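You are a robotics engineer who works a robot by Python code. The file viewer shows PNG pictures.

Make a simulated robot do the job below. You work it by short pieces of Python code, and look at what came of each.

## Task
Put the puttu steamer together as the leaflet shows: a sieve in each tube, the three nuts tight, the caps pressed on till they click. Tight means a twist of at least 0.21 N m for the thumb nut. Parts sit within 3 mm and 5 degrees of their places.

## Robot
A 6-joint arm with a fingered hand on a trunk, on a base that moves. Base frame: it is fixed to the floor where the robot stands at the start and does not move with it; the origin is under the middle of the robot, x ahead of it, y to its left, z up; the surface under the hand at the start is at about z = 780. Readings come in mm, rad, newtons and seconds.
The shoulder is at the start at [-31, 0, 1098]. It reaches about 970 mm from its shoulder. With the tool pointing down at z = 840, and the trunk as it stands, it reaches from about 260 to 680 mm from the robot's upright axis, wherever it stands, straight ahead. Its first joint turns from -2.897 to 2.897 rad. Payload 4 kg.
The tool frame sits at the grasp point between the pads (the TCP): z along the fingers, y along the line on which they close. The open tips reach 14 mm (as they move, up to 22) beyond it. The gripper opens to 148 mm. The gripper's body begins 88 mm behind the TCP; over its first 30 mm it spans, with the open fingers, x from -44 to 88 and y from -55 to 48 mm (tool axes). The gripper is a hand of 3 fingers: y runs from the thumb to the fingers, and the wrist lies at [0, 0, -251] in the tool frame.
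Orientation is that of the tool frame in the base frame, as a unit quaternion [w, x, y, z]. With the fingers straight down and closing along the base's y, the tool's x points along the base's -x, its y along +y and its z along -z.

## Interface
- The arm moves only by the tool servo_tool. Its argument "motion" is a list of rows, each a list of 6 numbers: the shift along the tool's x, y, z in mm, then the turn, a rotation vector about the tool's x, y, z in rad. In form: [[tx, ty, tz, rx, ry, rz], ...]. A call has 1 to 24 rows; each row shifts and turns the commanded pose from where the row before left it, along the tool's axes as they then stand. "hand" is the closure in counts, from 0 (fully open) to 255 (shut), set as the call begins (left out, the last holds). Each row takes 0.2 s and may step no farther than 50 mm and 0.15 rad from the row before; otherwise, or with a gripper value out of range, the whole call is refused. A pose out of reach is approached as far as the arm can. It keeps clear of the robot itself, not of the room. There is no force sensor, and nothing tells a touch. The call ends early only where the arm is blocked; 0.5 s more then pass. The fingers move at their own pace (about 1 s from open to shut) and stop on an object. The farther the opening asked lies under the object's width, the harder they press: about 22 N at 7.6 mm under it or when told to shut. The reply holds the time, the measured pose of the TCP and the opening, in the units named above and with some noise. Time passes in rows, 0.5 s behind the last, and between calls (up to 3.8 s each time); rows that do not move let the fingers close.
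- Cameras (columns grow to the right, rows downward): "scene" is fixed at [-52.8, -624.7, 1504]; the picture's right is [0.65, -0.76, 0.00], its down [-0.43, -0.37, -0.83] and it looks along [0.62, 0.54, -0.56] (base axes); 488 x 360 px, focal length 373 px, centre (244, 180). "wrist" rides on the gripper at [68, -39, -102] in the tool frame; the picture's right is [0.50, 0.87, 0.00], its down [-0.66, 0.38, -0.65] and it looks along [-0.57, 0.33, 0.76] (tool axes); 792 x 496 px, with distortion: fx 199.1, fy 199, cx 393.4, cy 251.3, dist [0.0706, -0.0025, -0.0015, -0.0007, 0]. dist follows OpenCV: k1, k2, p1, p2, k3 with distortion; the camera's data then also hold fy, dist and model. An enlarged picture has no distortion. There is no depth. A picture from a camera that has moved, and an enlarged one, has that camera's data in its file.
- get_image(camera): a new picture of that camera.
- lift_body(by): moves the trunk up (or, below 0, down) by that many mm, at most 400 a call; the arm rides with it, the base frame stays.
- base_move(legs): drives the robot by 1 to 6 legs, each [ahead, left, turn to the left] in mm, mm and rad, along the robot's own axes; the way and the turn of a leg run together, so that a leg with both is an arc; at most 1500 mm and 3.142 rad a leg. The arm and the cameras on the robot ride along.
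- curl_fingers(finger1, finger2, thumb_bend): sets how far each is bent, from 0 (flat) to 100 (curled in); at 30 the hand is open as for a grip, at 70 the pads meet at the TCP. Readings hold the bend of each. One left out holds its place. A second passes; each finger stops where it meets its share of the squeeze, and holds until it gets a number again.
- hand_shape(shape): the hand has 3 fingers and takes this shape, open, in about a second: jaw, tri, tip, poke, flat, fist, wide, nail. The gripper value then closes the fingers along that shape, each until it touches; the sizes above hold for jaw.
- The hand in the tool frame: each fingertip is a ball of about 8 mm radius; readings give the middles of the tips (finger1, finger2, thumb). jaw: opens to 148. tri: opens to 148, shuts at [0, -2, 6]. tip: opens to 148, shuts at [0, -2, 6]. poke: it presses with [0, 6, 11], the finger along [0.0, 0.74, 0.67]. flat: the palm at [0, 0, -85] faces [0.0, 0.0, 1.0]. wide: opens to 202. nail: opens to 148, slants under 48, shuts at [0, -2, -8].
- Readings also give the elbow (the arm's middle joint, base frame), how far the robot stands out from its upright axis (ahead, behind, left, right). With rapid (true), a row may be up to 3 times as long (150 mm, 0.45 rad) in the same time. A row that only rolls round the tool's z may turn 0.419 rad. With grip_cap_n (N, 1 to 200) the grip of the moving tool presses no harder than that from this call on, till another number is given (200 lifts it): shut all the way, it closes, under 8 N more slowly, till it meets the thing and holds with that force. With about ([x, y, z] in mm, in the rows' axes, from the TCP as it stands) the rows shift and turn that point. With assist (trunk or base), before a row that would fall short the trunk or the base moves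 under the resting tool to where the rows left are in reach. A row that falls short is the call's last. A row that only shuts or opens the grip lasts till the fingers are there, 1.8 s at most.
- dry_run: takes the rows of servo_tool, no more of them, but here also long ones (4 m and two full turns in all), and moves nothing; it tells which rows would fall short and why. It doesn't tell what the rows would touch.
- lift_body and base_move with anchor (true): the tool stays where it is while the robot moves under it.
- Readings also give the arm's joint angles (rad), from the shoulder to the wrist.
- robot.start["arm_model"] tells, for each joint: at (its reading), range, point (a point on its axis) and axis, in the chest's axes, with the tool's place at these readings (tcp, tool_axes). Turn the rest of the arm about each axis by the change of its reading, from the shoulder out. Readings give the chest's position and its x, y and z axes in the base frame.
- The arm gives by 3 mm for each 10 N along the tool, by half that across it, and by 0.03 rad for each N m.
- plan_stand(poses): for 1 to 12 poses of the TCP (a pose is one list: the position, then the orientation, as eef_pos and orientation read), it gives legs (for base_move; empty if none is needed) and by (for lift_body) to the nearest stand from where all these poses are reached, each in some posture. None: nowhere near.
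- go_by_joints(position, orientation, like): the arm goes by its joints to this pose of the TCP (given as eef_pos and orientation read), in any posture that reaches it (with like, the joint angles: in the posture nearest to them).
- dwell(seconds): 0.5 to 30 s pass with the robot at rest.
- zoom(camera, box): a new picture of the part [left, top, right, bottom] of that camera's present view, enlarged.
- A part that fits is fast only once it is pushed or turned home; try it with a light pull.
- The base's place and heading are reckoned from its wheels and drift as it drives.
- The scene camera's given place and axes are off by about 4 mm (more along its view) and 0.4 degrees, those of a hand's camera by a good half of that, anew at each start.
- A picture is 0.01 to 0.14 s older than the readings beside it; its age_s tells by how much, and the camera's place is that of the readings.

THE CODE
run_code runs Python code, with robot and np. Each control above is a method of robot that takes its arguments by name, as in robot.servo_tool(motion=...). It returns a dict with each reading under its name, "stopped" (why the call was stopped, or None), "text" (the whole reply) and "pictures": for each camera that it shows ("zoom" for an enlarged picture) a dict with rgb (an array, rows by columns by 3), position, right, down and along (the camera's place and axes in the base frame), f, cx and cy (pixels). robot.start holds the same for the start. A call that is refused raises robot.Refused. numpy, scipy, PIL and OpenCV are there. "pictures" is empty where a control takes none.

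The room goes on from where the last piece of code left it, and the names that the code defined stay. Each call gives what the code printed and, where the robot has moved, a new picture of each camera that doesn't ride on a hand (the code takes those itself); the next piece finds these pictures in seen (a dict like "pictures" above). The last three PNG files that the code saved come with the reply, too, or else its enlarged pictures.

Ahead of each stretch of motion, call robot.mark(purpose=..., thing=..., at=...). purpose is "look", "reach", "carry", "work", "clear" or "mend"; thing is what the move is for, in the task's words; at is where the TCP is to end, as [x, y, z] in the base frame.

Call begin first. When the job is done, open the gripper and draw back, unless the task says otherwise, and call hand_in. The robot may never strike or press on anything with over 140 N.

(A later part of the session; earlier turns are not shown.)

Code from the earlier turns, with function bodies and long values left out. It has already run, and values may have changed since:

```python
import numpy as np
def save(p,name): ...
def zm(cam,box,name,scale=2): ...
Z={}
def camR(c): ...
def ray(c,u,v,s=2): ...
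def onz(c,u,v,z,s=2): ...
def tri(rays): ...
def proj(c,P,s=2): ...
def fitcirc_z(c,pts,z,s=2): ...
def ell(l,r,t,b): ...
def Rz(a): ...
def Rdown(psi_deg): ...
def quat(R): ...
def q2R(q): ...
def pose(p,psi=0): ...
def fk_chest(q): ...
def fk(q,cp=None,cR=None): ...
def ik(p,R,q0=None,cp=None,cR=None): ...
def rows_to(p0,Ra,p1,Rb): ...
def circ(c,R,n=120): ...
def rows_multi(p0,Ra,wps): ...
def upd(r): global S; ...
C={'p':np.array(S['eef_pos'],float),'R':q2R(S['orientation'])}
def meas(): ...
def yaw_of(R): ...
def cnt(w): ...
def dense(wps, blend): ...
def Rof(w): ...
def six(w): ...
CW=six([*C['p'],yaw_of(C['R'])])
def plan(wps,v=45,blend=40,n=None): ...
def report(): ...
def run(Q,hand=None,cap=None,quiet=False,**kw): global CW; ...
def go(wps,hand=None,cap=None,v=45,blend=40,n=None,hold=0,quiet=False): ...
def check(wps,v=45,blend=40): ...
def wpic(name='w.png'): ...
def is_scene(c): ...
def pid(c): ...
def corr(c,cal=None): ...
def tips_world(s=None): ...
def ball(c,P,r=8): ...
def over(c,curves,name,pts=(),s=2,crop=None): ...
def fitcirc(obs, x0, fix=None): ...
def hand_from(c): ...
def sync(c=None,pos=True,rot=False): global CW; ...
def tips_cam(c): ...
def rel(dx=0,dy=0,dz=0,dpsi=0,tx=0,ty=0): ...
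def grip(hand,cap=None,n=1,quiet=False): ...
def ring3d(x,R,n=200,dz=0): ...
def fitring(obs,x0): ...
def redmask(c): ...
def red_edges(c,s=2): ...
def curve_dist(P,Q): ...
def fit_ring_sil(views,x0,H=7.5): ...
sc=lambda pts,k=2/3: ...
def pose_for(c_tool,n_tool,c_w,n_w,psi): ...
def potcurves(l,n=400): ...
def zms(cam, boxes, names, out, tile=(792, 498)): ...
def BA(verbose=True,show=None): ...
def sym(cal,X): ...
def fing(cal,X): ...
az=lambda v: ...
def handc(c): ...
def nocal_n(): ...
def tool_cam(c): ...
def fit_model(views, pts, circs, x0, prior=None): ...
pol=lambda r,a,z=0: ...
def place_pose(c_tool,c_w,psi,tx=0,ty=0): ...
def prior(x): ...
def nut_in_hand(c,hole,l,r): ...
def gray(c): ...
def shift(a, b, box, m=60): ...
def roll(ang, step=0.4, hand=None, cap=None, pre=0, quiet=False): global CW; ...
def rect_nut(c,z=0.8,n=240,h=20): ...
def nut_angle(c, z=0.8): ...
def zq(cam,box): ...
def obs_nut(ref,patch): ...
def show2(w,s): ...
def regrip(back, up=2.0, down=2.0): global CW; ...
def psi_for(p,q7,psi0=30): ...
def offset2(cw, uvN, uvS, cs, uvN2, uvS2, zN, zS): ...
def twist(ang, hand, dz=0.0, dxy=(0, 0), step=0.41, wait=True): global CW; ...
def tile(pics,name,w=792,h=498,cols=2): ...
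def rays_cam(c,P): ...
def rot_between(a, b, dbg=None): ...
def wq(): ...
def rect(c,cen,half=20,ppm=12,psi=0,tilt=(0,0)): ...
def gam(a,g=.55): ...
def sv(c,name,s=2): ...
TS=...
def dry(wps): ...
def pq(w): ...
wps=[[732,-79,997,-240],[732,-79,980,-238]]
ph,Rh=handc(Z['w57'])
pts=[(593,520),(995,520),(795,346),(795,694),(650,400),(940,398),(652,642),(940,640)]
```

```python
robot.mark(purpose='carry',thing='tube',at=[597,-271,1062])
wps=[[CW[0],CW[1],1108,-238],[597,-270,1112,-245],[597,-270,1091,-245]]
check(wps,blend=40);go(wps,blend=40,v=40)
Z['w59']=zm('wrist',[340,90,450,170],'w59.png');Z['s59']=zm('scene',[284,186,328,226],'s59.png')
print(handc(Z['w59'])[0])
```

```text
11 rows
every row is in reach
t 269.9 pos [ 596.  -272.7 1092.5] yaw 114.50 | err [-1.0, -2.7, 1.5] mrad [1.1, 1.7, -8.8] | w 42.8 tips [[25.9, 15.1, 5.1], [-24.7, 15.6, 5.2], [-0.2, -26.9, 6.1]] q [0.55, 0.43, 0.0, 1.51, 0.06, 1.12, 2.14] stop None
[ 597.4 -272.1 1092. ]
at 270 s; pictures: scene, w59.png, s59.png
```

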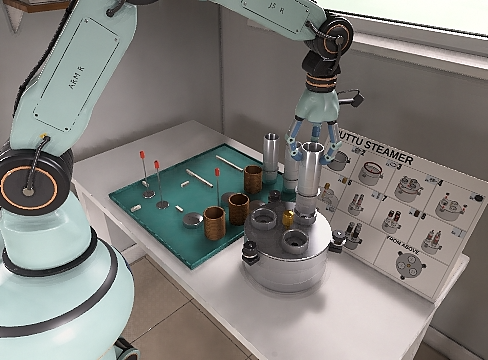

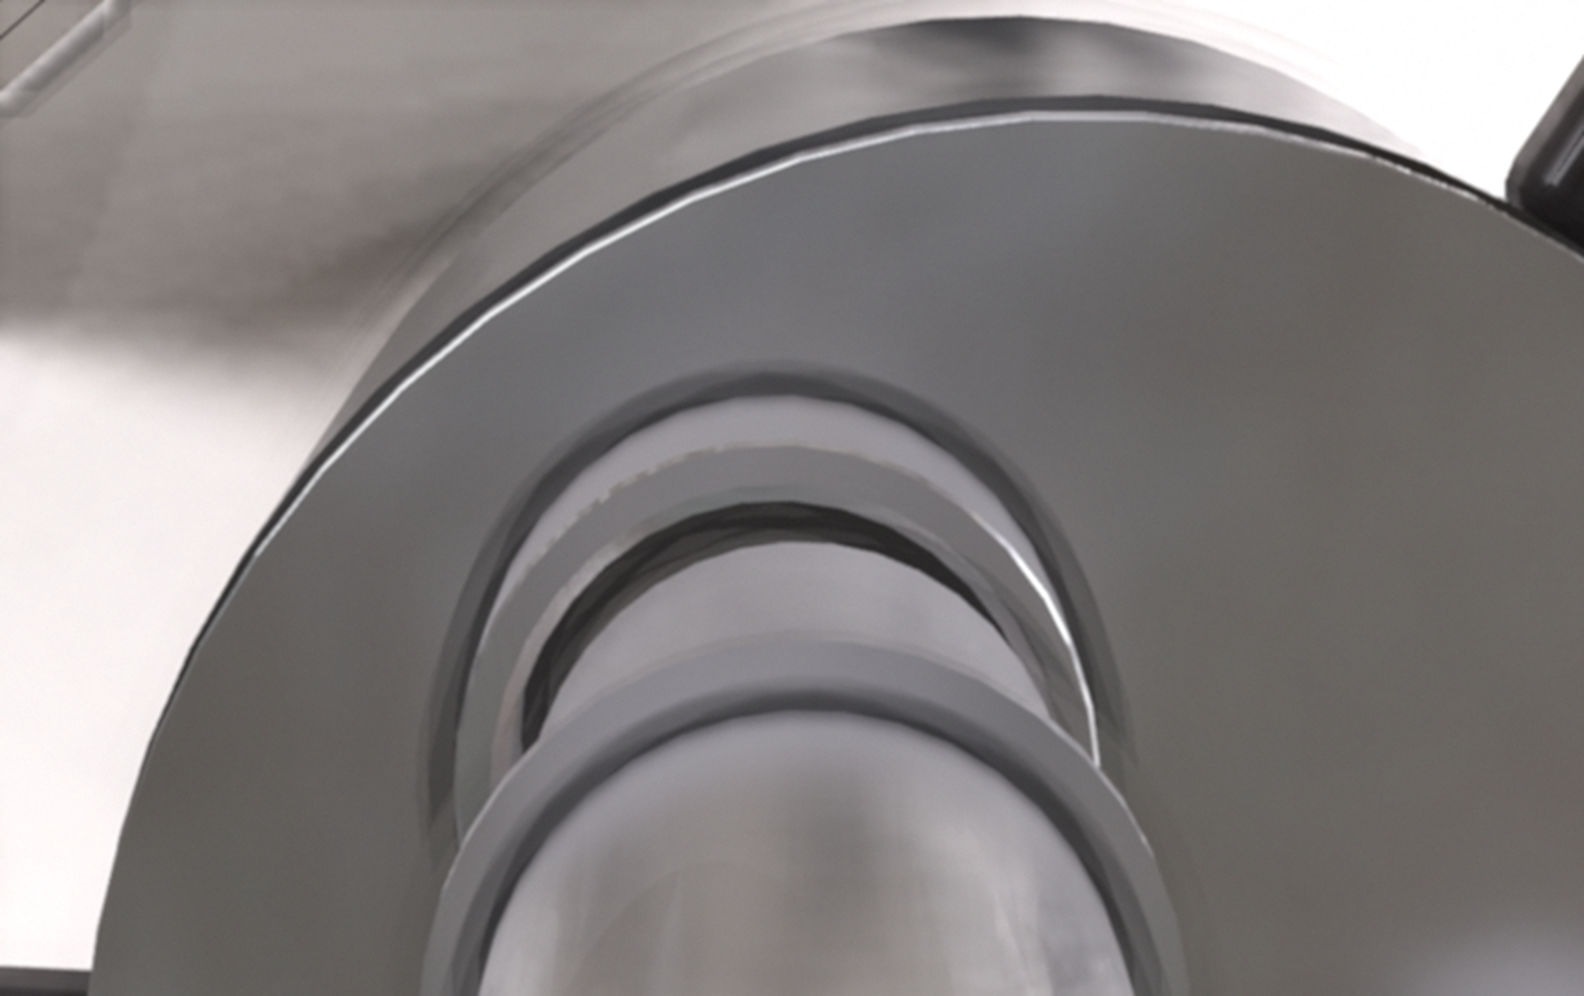

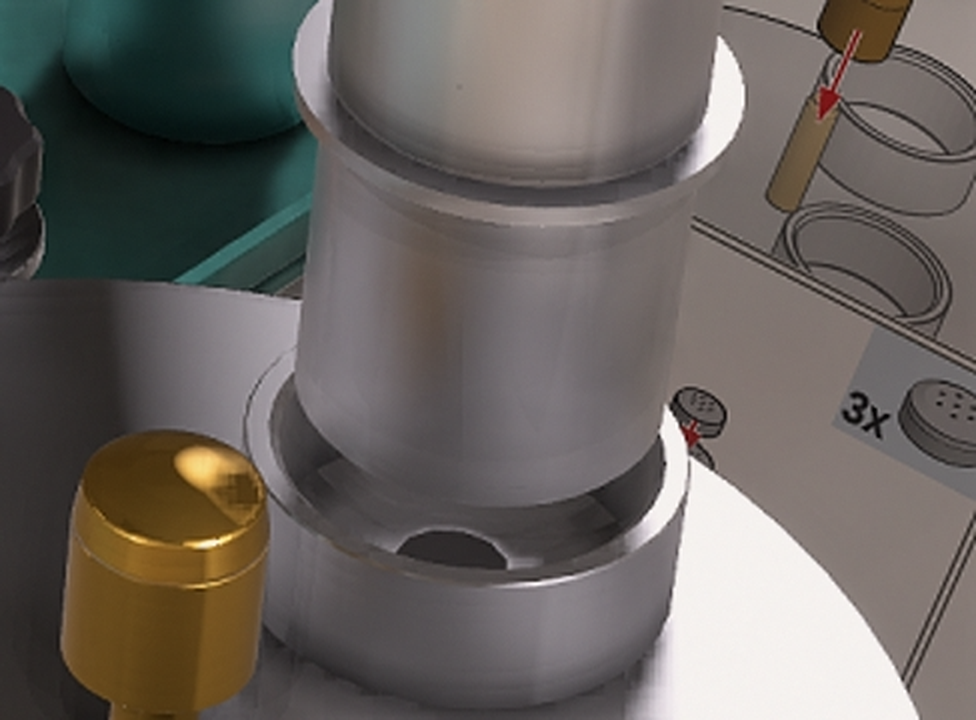

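```python
def fc(k,pts,x0,R=None):
    fx={2:x0[2]}
    if R: fx[3]=R
    x,e=fitcirc([(Z[k],pts)],[*x0,R or 25],fix=fx);return x,float(np.abs(e).max())
ph=handc(Z['w59'])[0];zb=ph[2]-155.6
print('sock w',fc('w59',[(780,446),(603,495),(520,572),(460,720),(1097,740),(1050,597),(960,500)],[597,-271,926]))
print('sock in w',fc('w59',[(780,501),(650,535),(560,630),(524,720),(900,528),(980,592)],[597,-271,924.5]))
print('sock s',fc('s59',[(245,425),(689,440),(500,587),(350,556),(620,565),(275,365)],[597,-271,926]))
wb=[(795,541),(650,590),(570,680),(930,578),(1020,660)];sb=[(297,400),(350,460),(490,506),(600,487),(660,440)]
wf=[(805,640),(600,700),(470,840),(425,960),(1000,690),(1140,840),(1185,960)];sf=[(293,60),(746,95),(530,207),(380,168),(680,185)]
for z in (zb+1,zb+3): print('bot',fc('w59',wb,[597,-271,z]),fc('s59',sb,[597,-271,z]))
print('bot both',fitcirc([(Z['w59'],wb),(Z['s59'],sb)],[597,-271,zb,24]))
print('flange',fc('w59',wf,[597,-271,zb+55.5]),fc('s59',sf,[597,-271,zb+55.5]))
print('flange both',fitcirc([(Z['w59'],wf),(Z['s59'],sf)],[597,-271,zb+55,29]))
Z['w59t']=zm('wrist',[330,215,465,315],'a.png');Z['s59t']=zm('scene',[290,128,334,161],'b.png')
```

```text
sock w (array([ 597.2, -271.7,  926. ,   30.7]), 0.3)
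sock in w (array([ 597.5, -272.6,  924.5,   25.2]), 0.2)
sock s (array([ 598.7, -271.6,  926. ,   30.5]), 0.3)
bot (array([ 596.5, -273.7,  937.4,   24.6]), 0.1) (array([ 597.5, -272.7,  937.4,   25.4]), 0.3)
bot (array([ 597. , -274.1,  939.4,   24.4]), 0.1) (array([ 595.2, -274. ,  939.4,   25.3]), 0.3)
bot both (array([ 596.1, -273.5,  938.5,   25.2]), array([ 0.2,  0.1, -0.2, -0.1, -0.1,  0.1, -0.1,  0.2, -0.2,  0.2]))
flange (array([ 596.8, -273.8,  991.9,   29.1]), 0.2) (array([ 594.8, -274.1,  991.9,   29.5]), 0.2)
flange both (array([ 596.2, -273.4,  990.7,   29.5]), array([ 0.1,  0.1, -0.1, -0.1,  0.2, -0.2, -0. ,  0.1,  0. , -0.3,  0.1,  0.2]))
at 270 s; pictures: a.png, b.png
```

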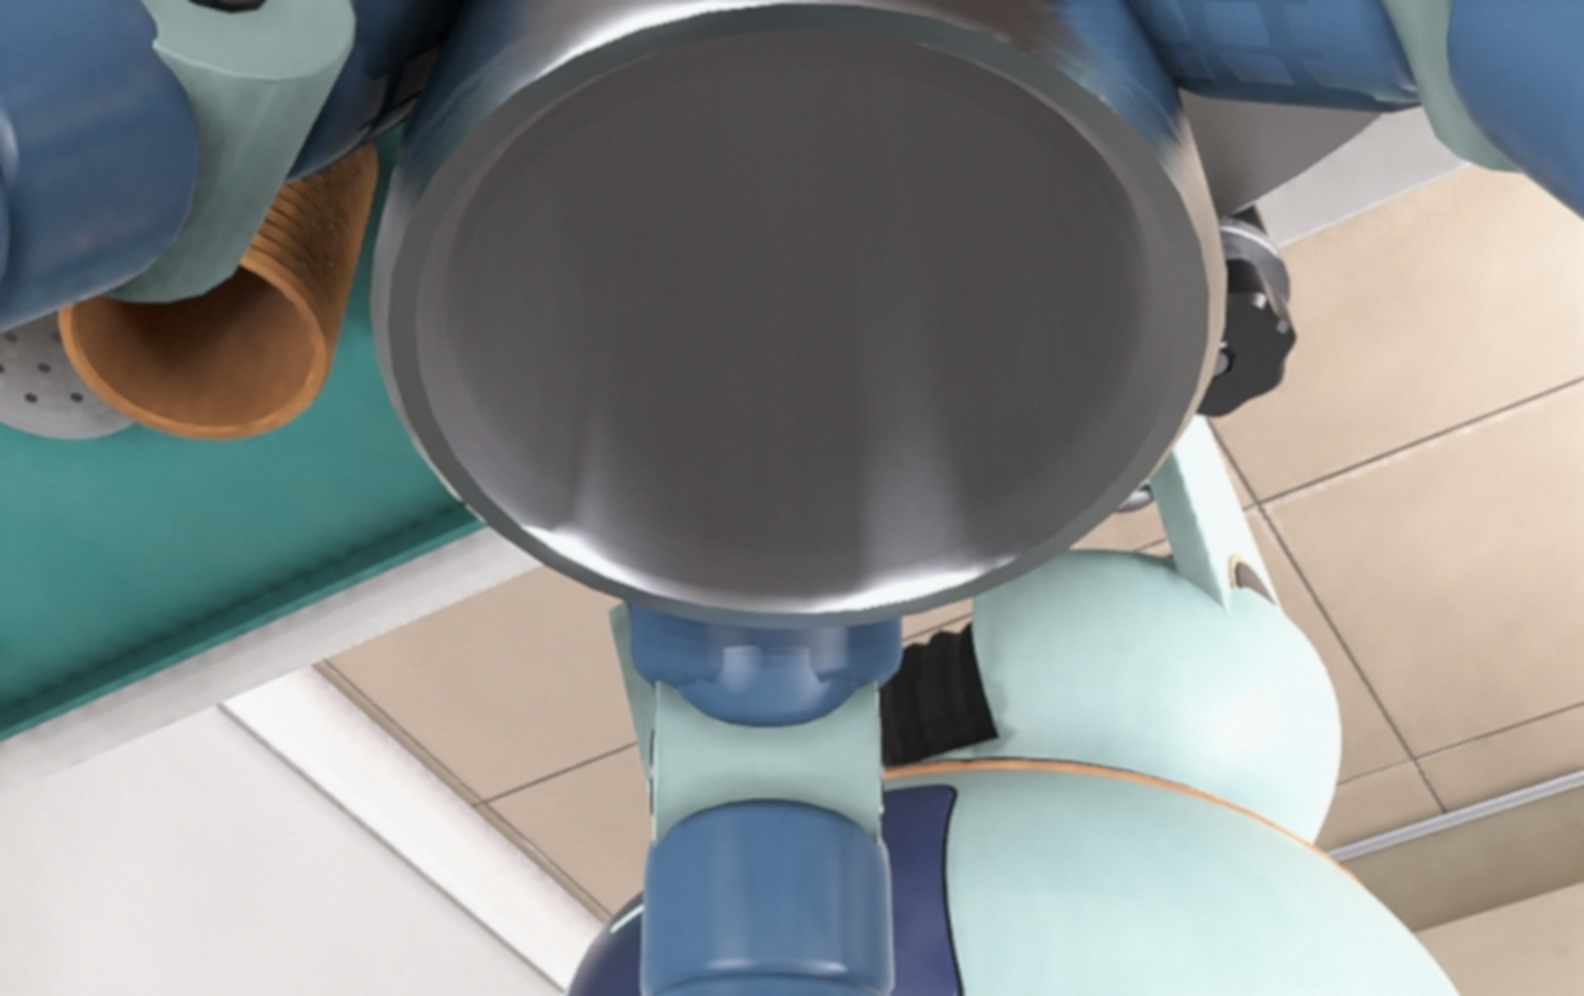

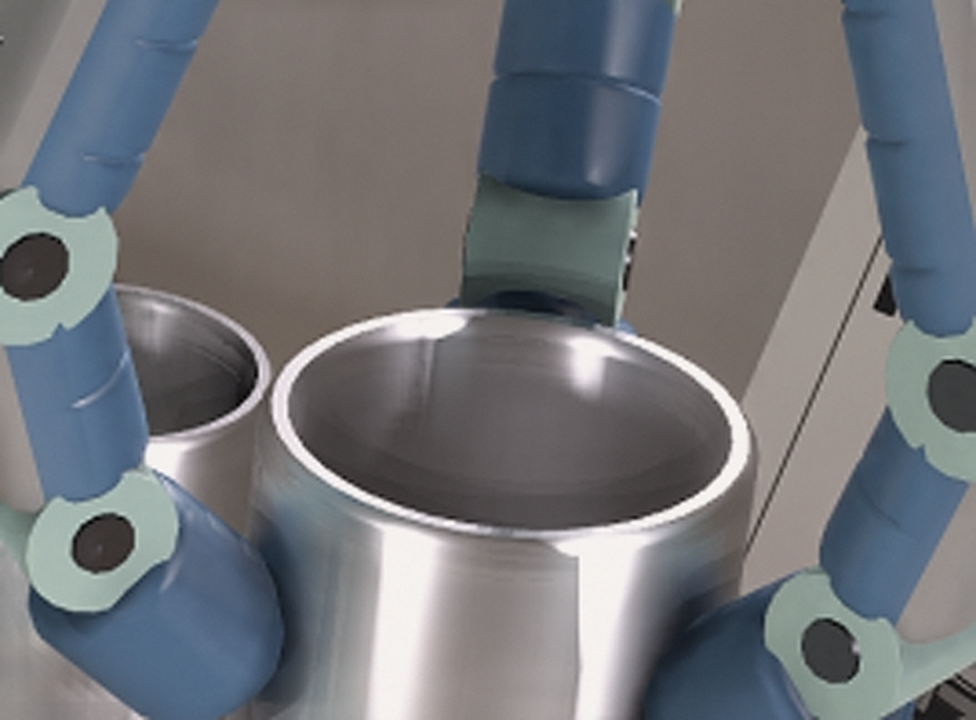

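```python
def offc(views,zH,zT):
    A=[];b=[]
    for k,hp,tp in views:
        H=fc(k,hp,[550,-260,zH])[0];T=fc(k,tp,[550,-260,zT])[0];c=corr(Z[k]);l=(T[:2]-c['position'][:2]);l/=np.linalg.norm(l);pp=np.array([-l[1],l[0]]);d=(T-H)[:2]
        print(k,'held',H,'target',T);A+=[pp/.25,l/1.5];b+=[d@pp/.25,d@l/1.5]
    x=np.linalg.lstsq(np.array(A),np.array(b),rcond=None)[0];print('move',x);return x
print('top',fitcirc([(Z['w59t'],[(388,320),(1210,310),(800,5),(800,627)]),(Z['s59t'],[(272,405),(750,435),(490,309),(530,533)])],[597,-272,1106,23.3]))
```

```text
top (array([ 596.2, -273.3, 1106.7,   23.6]), array([-0.1,  0.4,  0.1, -0.3,  0.6, -0.1, -0.1, -0.4]))
at 270 s; pictures: none, as the robot has not moved
```

```python
go([rel(1.6,1.4,-4),rel(1.6,1.4,-18)],v=8,blend=3)
Z['w60']=zm('wrist',[340,90,450,170],'w60.png');Z['s60']=zm('scene',[284,186,328,226],'s60.png')
print(shift(Z['w59'],Z['w60'],(500,640,1100,900)),shift(Z['s59'],Z['s60'],(290,20,750,240),m=100),shift(Z['s59'],Z['s60'],(60,420,280,700)))
print(proj(corr(Z['s60']),[[596.2,-273.4,991],[597.8,-272,973]]))
```

```text
t 271.0 pos [ 598.3 -271.8 1073.9] yaw 114.50 | err [-0.3, -3.2, 0.9] mrad [1.1, 1.7, -8.8] | w 42.8 tips [[25.9, 15.1, 5.1], [-24.7, 15.6, 5.2], [-0.2, -26.9, 6.1]] q [0.54, 0.45, 0.0, 1.53, 0.06, 1.08, 2.15] stop None
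(array([-0.1,  2. ], dtype=float32), 0.83) (array([-22.1,  98.2], dtype=float32), 0.88) (array([-0.1,  0. ], dtype=float32), 0.98)
[[519.4  73.4]
 [503.  174. ]]
at 271 s; pictures: scene, w60.png, s60.png
```

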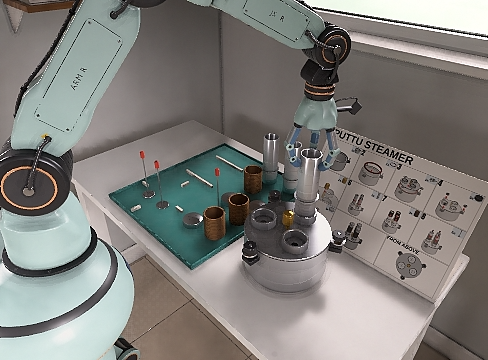

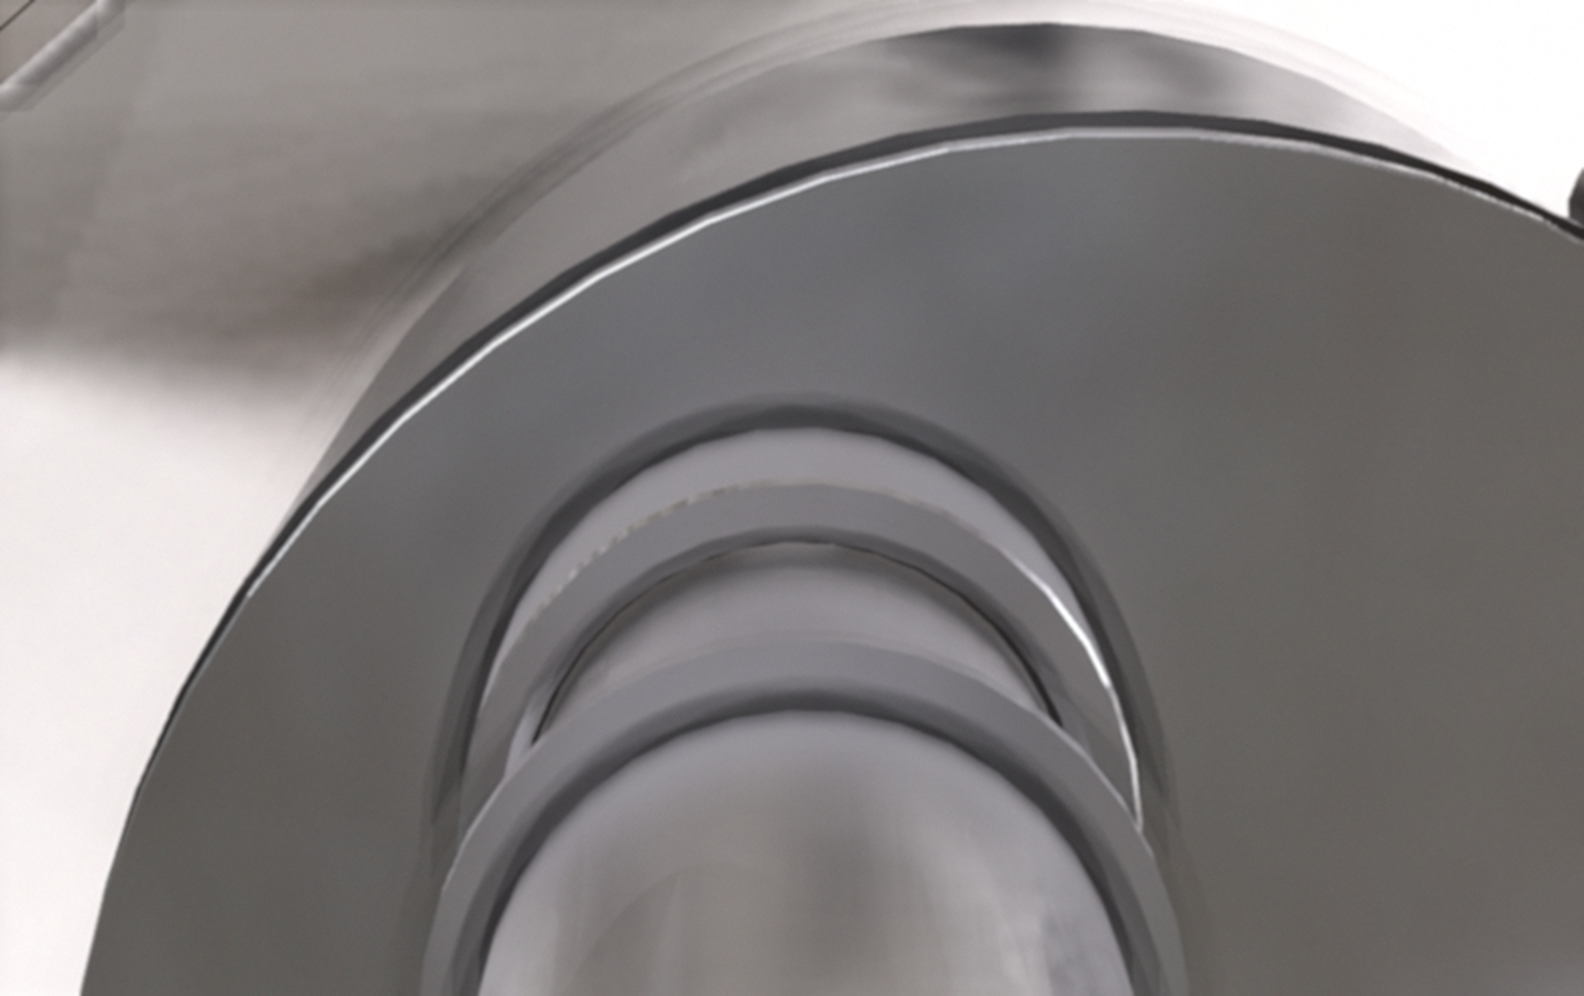

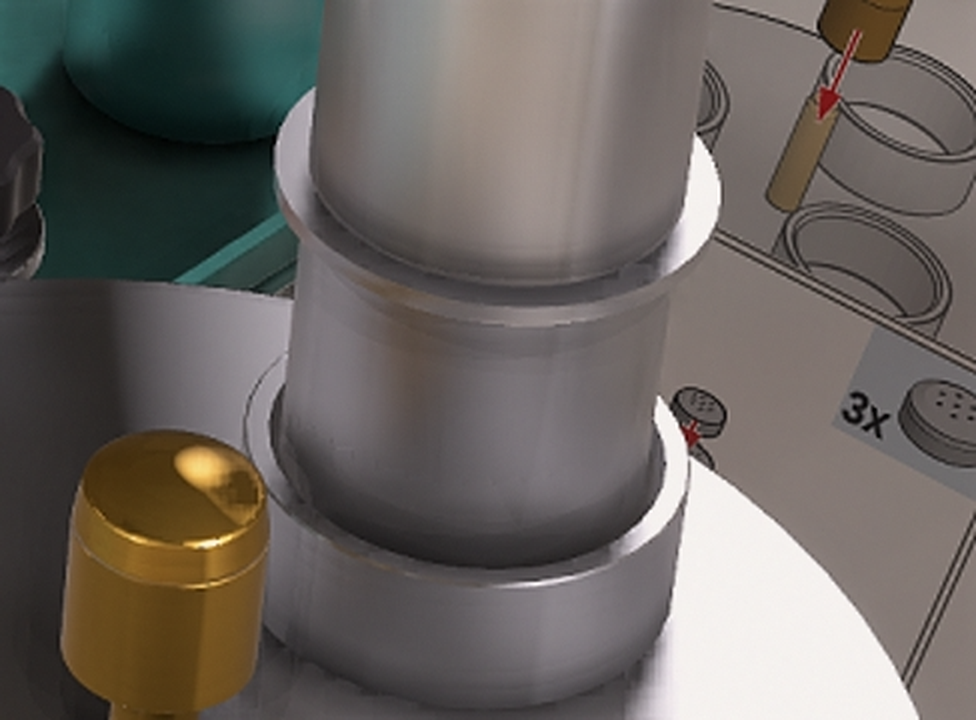

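```python
go([rel(0,0,-15.5)],v=8)
Z['w61']=zq('wrist',[340,90,450,170]);Z['s61']=zm('scene',[284,186,328,226],'s61.png')
print(shift(Z['w59'],Z['w61'],(500,680,1100,900)),shift(Z['s60'],Z['s61'],(270,120,725,340),m=100),handc(Z['w61'])[0])
print(proj(corr(Z['s61']),[[597.8,-272,973],[597.8,-272,963]]))
```

```text
t 272.1 pos [ 597.7 -270.3 1060.6] yaw 114.50 | err [-0.9, -1.7, 3.1] mrad [0.0, 0.0, -8.8] | w 42.8 tips [[25.9, 15.1, 5.1], [-24.7, 15.6, 5.2], [-0.2, -26.9, 6.1]] q [0.54, 0.46, 0.0, 1.55, 0.06, 1.04, 2.15] stop None
(array([-0.4,  0.1], dtype=float32), 0.89) (array([-8.3, 82.8], dtype=float32), 0.83) [ 599.  -269.9 1061. ]
[[503.  174. ]
 [495.3 234. ]]
at 272 s; pictures: scene, s61.png
```

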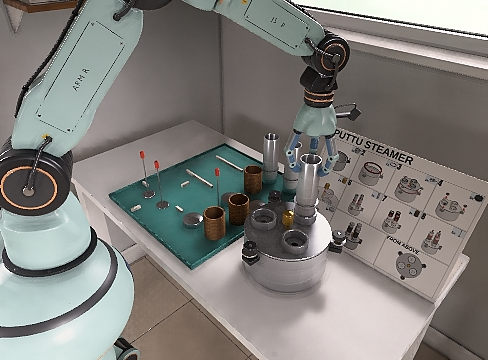

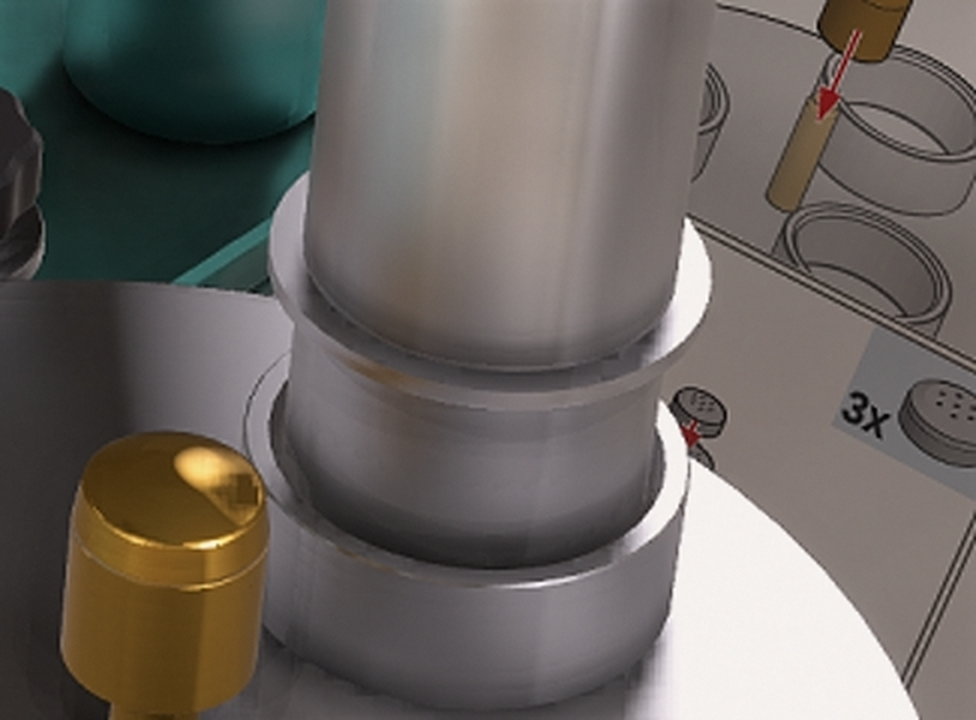

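```python
robot.mark(purpose='clear',thing='tube',at=[598.6,-268.6,1108])
grip(cnt(66),quiet=True)
robot.mark(purpose='reach',thing='tube',at=[817,-87,942])
wps=[rel(0,0,55),[720,-130,1105,-240],[816,-85.5,1010,-232],[816,-85.5,979,-232]]
check(wps,blend=25);go(wps,blend=25)
Z['w62']=zm('wrist',[290,130,500,290],'w62.png');Z['s62']=zm('scene',[238,130,356,280],'s62.png')
print(handc(Z['w62'])[0])
```

```text
11 rows
every row is in reach
t 275.8 pos [817.1 -88.4 981.3] yaw 127.64 | err [1.1, -2.9, 2.3] mrad [2.7, 0.9, -6.3] | w 66.3 tips [[35.3, 20.6, 6.1], [-35.8, 20.6, 6.4], [0.2, -41.2, 6.4]] q [0.13, 1.02, 0.0, 0.71, 0.02, 1.32, 2.35] stop None
[817.4 -88.  980.2]
at 276 s; pictures: scene, w62.png, s62.png
```

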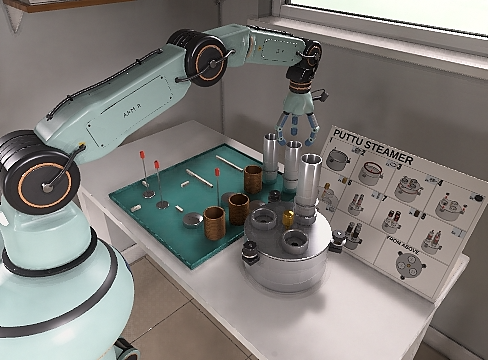

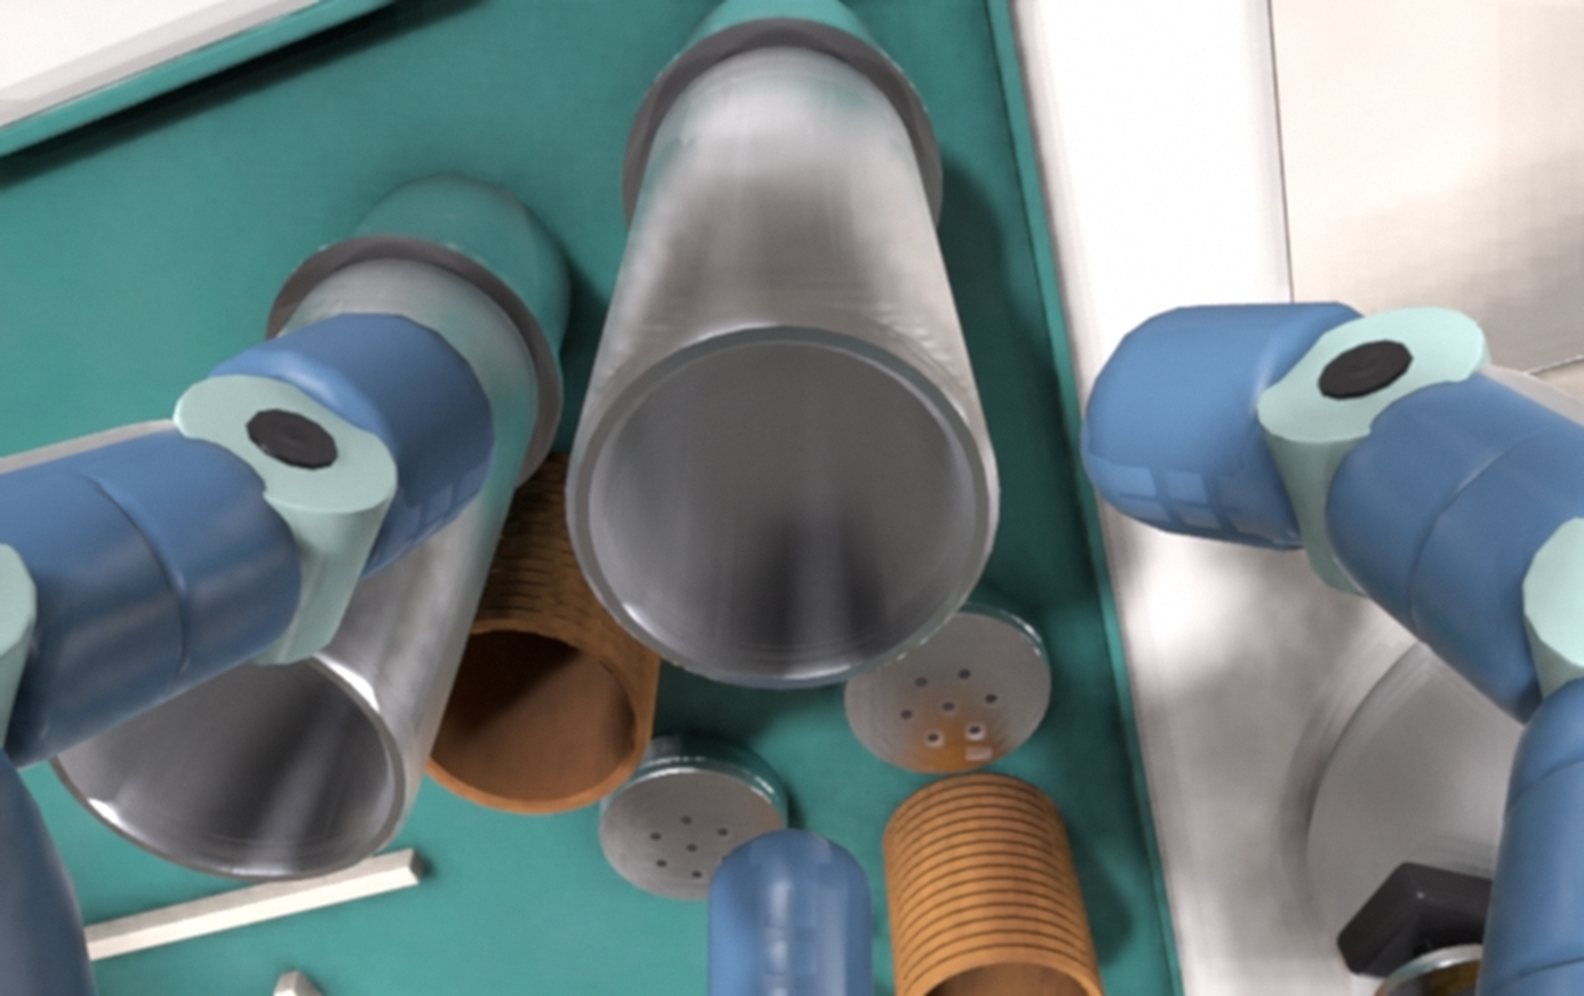

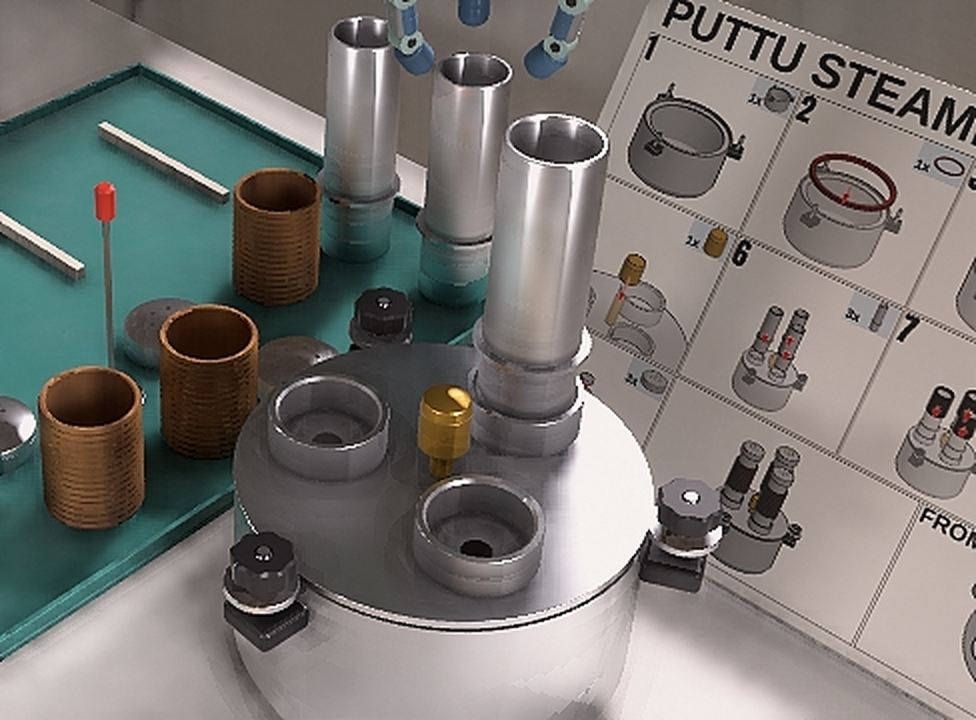

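```python
ph,Rh=handc(Z['w62']);zh=.5*(ph[2]+meas()[0][2])
T=fc('w62',[(578,507),(988,507),(783,326),(783,686)],[816,-87,956.2+ph[2]-zh]);print(T);d=T[0][:2]-ph[:2];print(d)
print('t1',fc('w62',[(405,785),(255,876),(100,822),(350,685)],[812,-5,956.2+ph[2]-zh],23.2))
print('cap3',onz(corr(Z['w62']),949,706,806),'cap2',onz(corr(Z['w62']),692,848,806))
go([rel(d[0],d[1],-10),rel(d[0],d[1],941.7-zh)],v=22,blend=8,quiet=True)
grip(255)
Z['w63']=zm('wrist',[290,110,500,310],'w63.png');print(handc(Z['w63'])[0])
cs=corr(Z['s51'])
print('sockC',fc('s51',[(365,389),(584,391),(475,311),(474,465),(400,335),(550,335),(398,445),(550,443)],[501,-310,926]))
print('sockB',fc('s51',[(121,208),(324,208),(223,144),(222,272)],[516,-207,926]))
print('sockA',fc('s51',[(450,167),(649,168),(549,104),(549,228)],[597,-271,926]))
```

```text
(array([817.6, -87.3, 955.7,  23.5]), 0.0)
[0.1 0.6]
t1 (array([813.2,  -4.7, 955.7,  23.2]), 0.7)
cap3 [662.8 -73.7 806. ] cap2 [639.2  17.2 806. ]
t 278.1 pos [817.  -88.8 940. ] yaw 127.64 | err [0.86, -3.92, 0.06] mrad [1.8, -0.9, -6.3] | w 44.2 tips [[24.5, 15.5, 5.4], [-26.2, 14.9, 5.5], [-0.4, -28.4, 5.1]] q [0.13, 1.06, 0.0, 0.75, 0.02, 1.24, 2.35] stop None
[818.2 -87.  940.3]
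sockC (array([ 500.2, -309.9,  926. ,   31.1]), 2.6)
sockB (array([ 515.9, -207.3,  926. ,   30.7]), 0.2)
sockA (array([ 598.9, -270.5,  926. ,   30.9]), 0.1)
at 278 s; pictures: scene, w63.png
```

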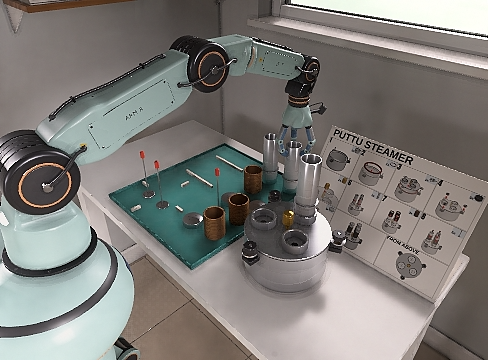

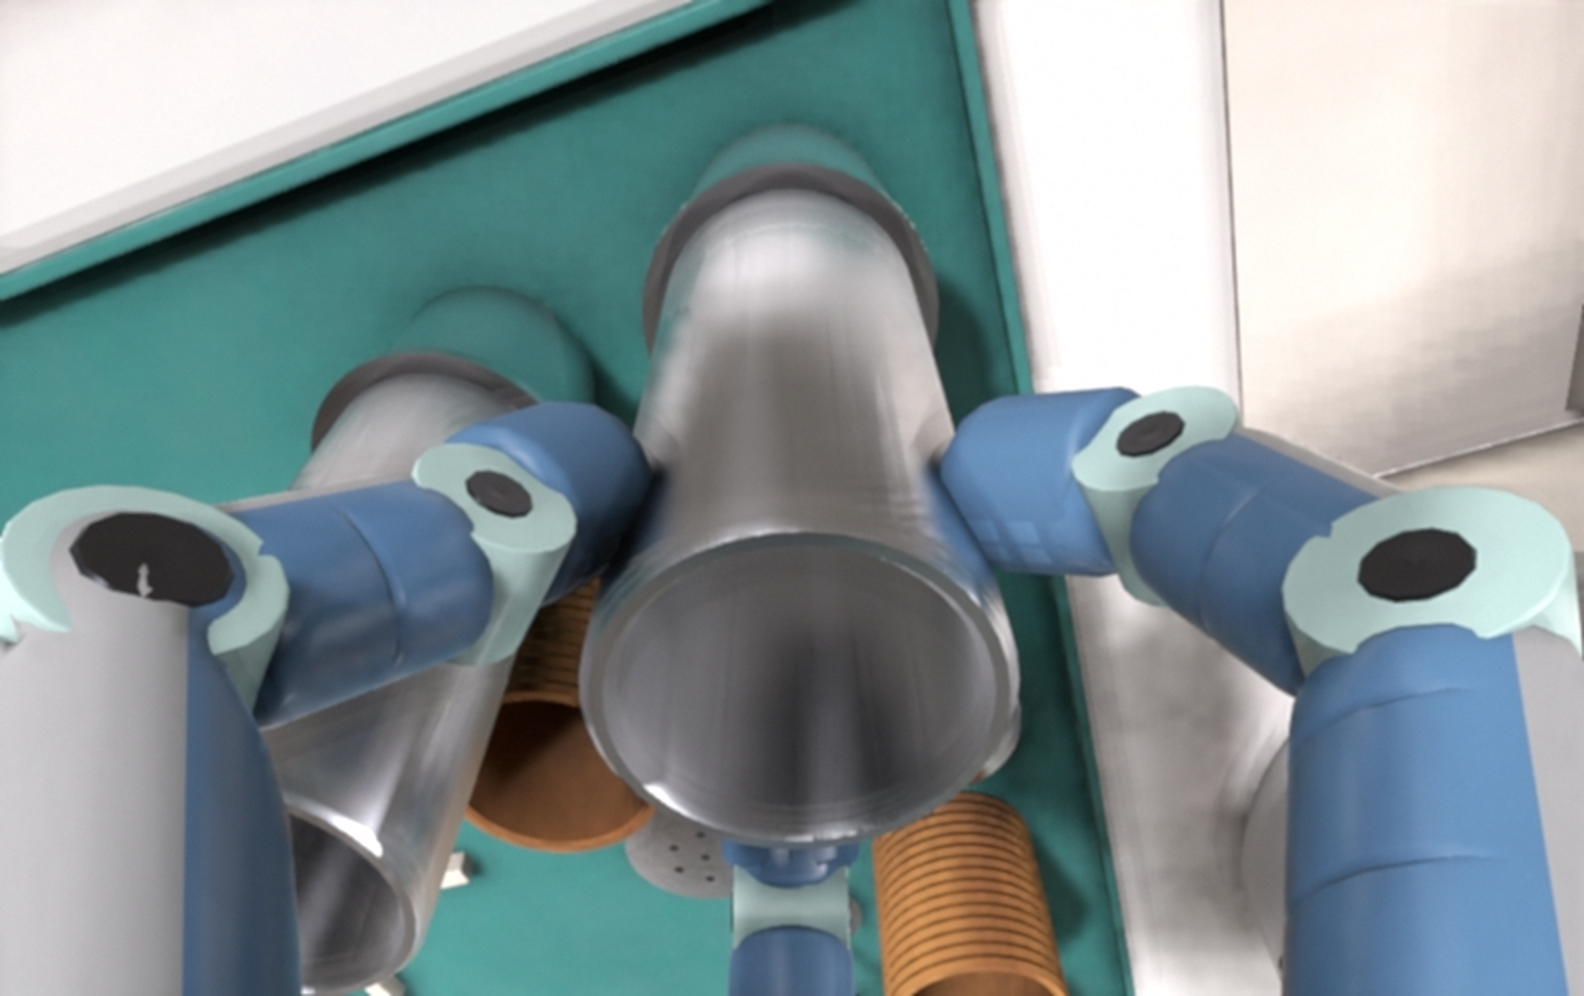

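```python
robot.mark(purpose='carry',thing='tube',at=[501,-309.7,1060])
wps=[[CW[0],CW[1],1000,-232],[720,-95,1105,-238],[520,-170,1128,-255],[501,-308,1125,-262],[501,-308,1090,-262]]
check(wps,blend=35);go(wps,blend=35,v=42)
Z['w64']=zm('wrist',[340,90,450,170],'w64.png');Z['s64']=zm('scene',[273,214,321,257],'s64.png')
print(handc(Z['w64'])[0])
```

```text
14 rows
every row is in reach
t 281.6 pos [ 499.7 -310.1 1091.9] yaw 97.70 | err [-1.3, -2.1, 1.9] mrad [3.0, -2.6, -5.2] | w 44.2 tips [[24.5, 15.5, 5.4], [-26.2, 14.9, 5.5], [-0.4, -28.4, 5.1]] q [0.72, 0.3, 0.0, 1.74, 0.08, 1.03, 2.24] stop None
[ 501.1 -308.6 1090.6]
at 282 s; pictures: scene, w64.png, s64.png
```

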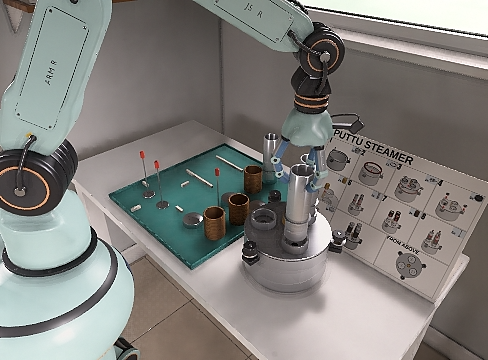

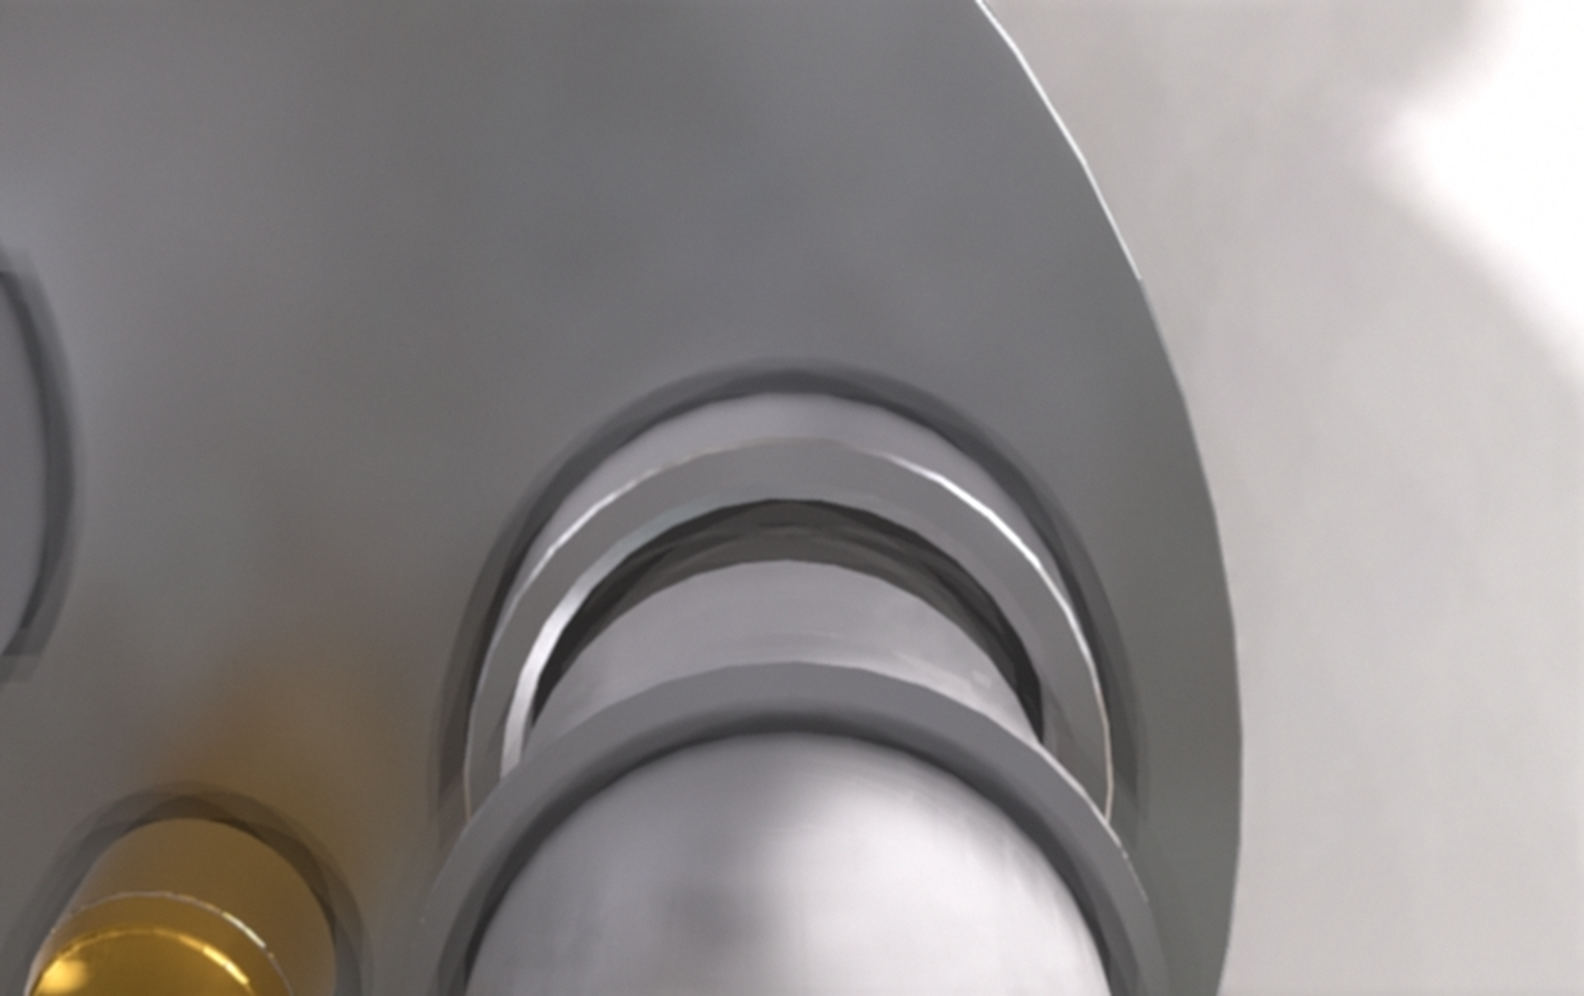

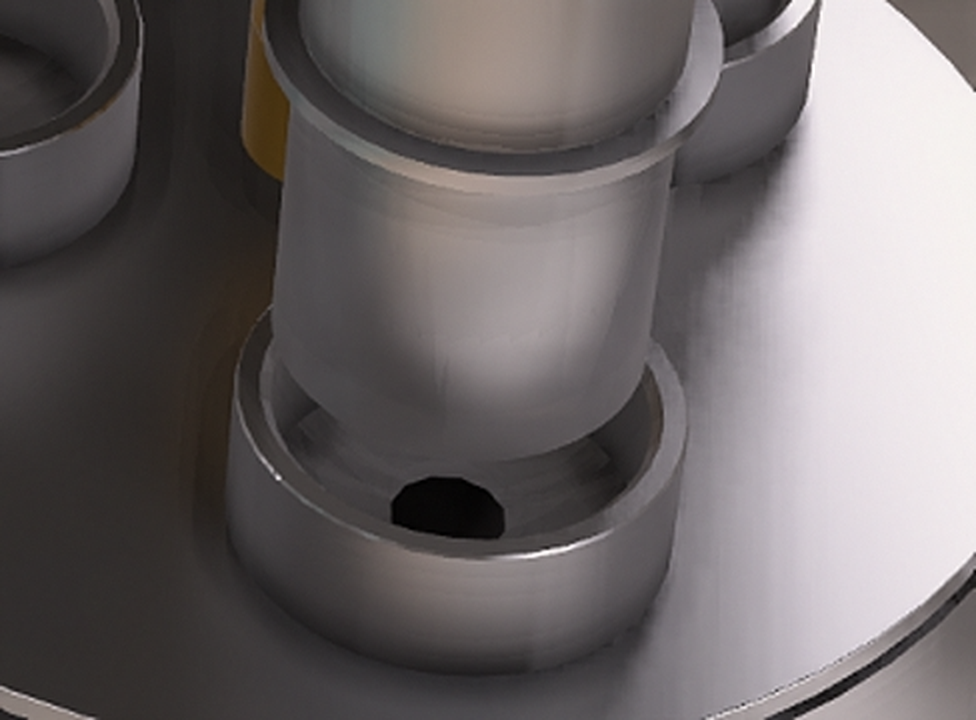

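```python
zb=1091.2-154.2
mv=offc([('w64',[(785,560),(650,595),(560,680),(920,597),(1010,690)],[(795,438),(620,490),(530,578),(466,770),(1111,770),(1060,595),(950,482)]),
 ('s64',[(274,345),(330,412),(470,461),(580,440),(638,390)],[(234,395),(686,410),(490,558),(280,480),(370,540),(620,525),(255,322),(660,350)])],zb+2,926)
print('flange',fitcirc([(Z['w64'],[(790,662),(600,712),(470,830),(420,930),(980,710),(1120,850),(1160,950)]),(Z['s64'],[(263,25),(724,50),(510,176),(350,133),(660,148)])],[501,-309,zb+55,29]))
```

```text
w64 held [ 500.9 -307.9  939.    24.7] target [ 501.  -309.1  926.    30.3]
s64 held [ 500.4 -308.5  939.    25.2] target [ 501.4 -309.1  926.    30.3]
move [ 0.1 -1.1]
flange (array([ 500.4, -308.1,  990.6,   29.3]), array([-0.3, -0.2, -0.1,  0.1, -0.1, -0.2, -0.2,  0.2,  0.5, -0.2, -0.1,  0.6]))
at 282 s; pictures: none, as the robot has not moved
```

```python
go([rel(.2,-1,-4),rel(.2,-1,-(zb-905.2)-2.5)],v=9,blend=3)
Z['w65']=zq('wrist',[340,90,450,170]);Z['s65']=zm('scene',[273,214,321,257],'s65.png')
print(shift(Z['w64'],Z['w65'],(500,680,1100,900)),shift(Z['s64'],Z['s65'],(270,60,700,200),m=110),handc(Z['w65'])[0])
print(proj(corr(Z['s65']),[[500.4,-308.1,990.6],[500.8,-309,959.5]]))
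```

```text
t 282.9 pos [ 500.6 -309.5 1059.3] yaw 97.70 | err [-0.6, -0.5, 3.6] mrad [1.7, -4.1, -5.2] | w 44.3 tips [[24.5, 15.5, 5.4], [-26.2, 14.9, 5.5], [-0.4, -28.4, 5.1]] q [0.72, 0.34, 0.0, 1.78, 0.09, 0.95, 2.24] stop None
(array([3.1, 4.1], dtype=float32), 0.93) (array([-15.7, 197.3], dtype=float32), 0.93) [ 500.2 -311.  1058.4]
[[491.   28.2]
 [477.5 212.9]]
at 283 s; pictures: scene, s65.png
```

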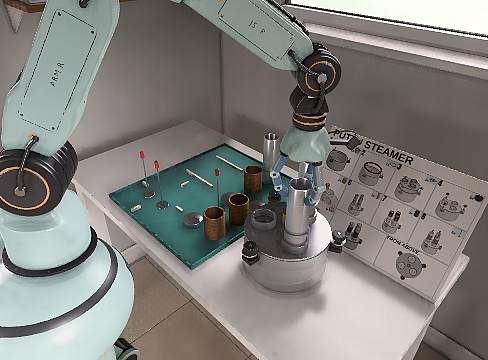

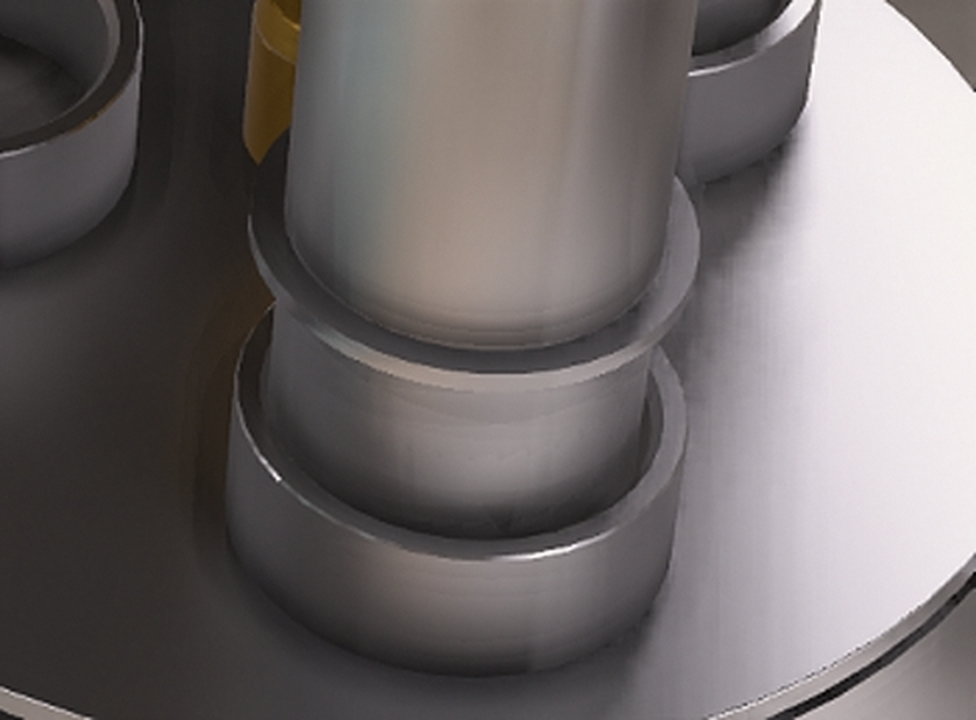

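```python
robot.mark(purpose='clear',thing='tube',at=[501,-309,1112])
grip(cnt(66),quiet=True)
robot.mark(purpose='reach',thing='tube',at=[813,-4.7,942])
wps=[rel(0,0,60),[680,-130,1112,-245],[812,-2.5,1015,-226],[812,-2.5,979,-226]]
check(wps,blend=25);go(wps,blend=25)
Z['w66']=zm('wrist',[290,130,500,290],'w66.png')
print(handc(Z['w66'])[0])
```

```text
14 rows
every row is in reach
t 287.2 pos [813.3  -5.8 980.2] yaw 133.59 | err [1.3, -3.3, 1.2] mrad [3.4, 2.9, -7.2] | w 67.3 tips [[33.9, 21.2, 5.2], [-34.6, 21.1, 4.9], [0.2, -41.6, 6.0]] q [0.01, 0.97, 0.0, 0.81, 0.0, 1.27, 2.37] stop None
[814.1  -4.6 980.9]
at 287 s; pictures: scene, w66.png
```

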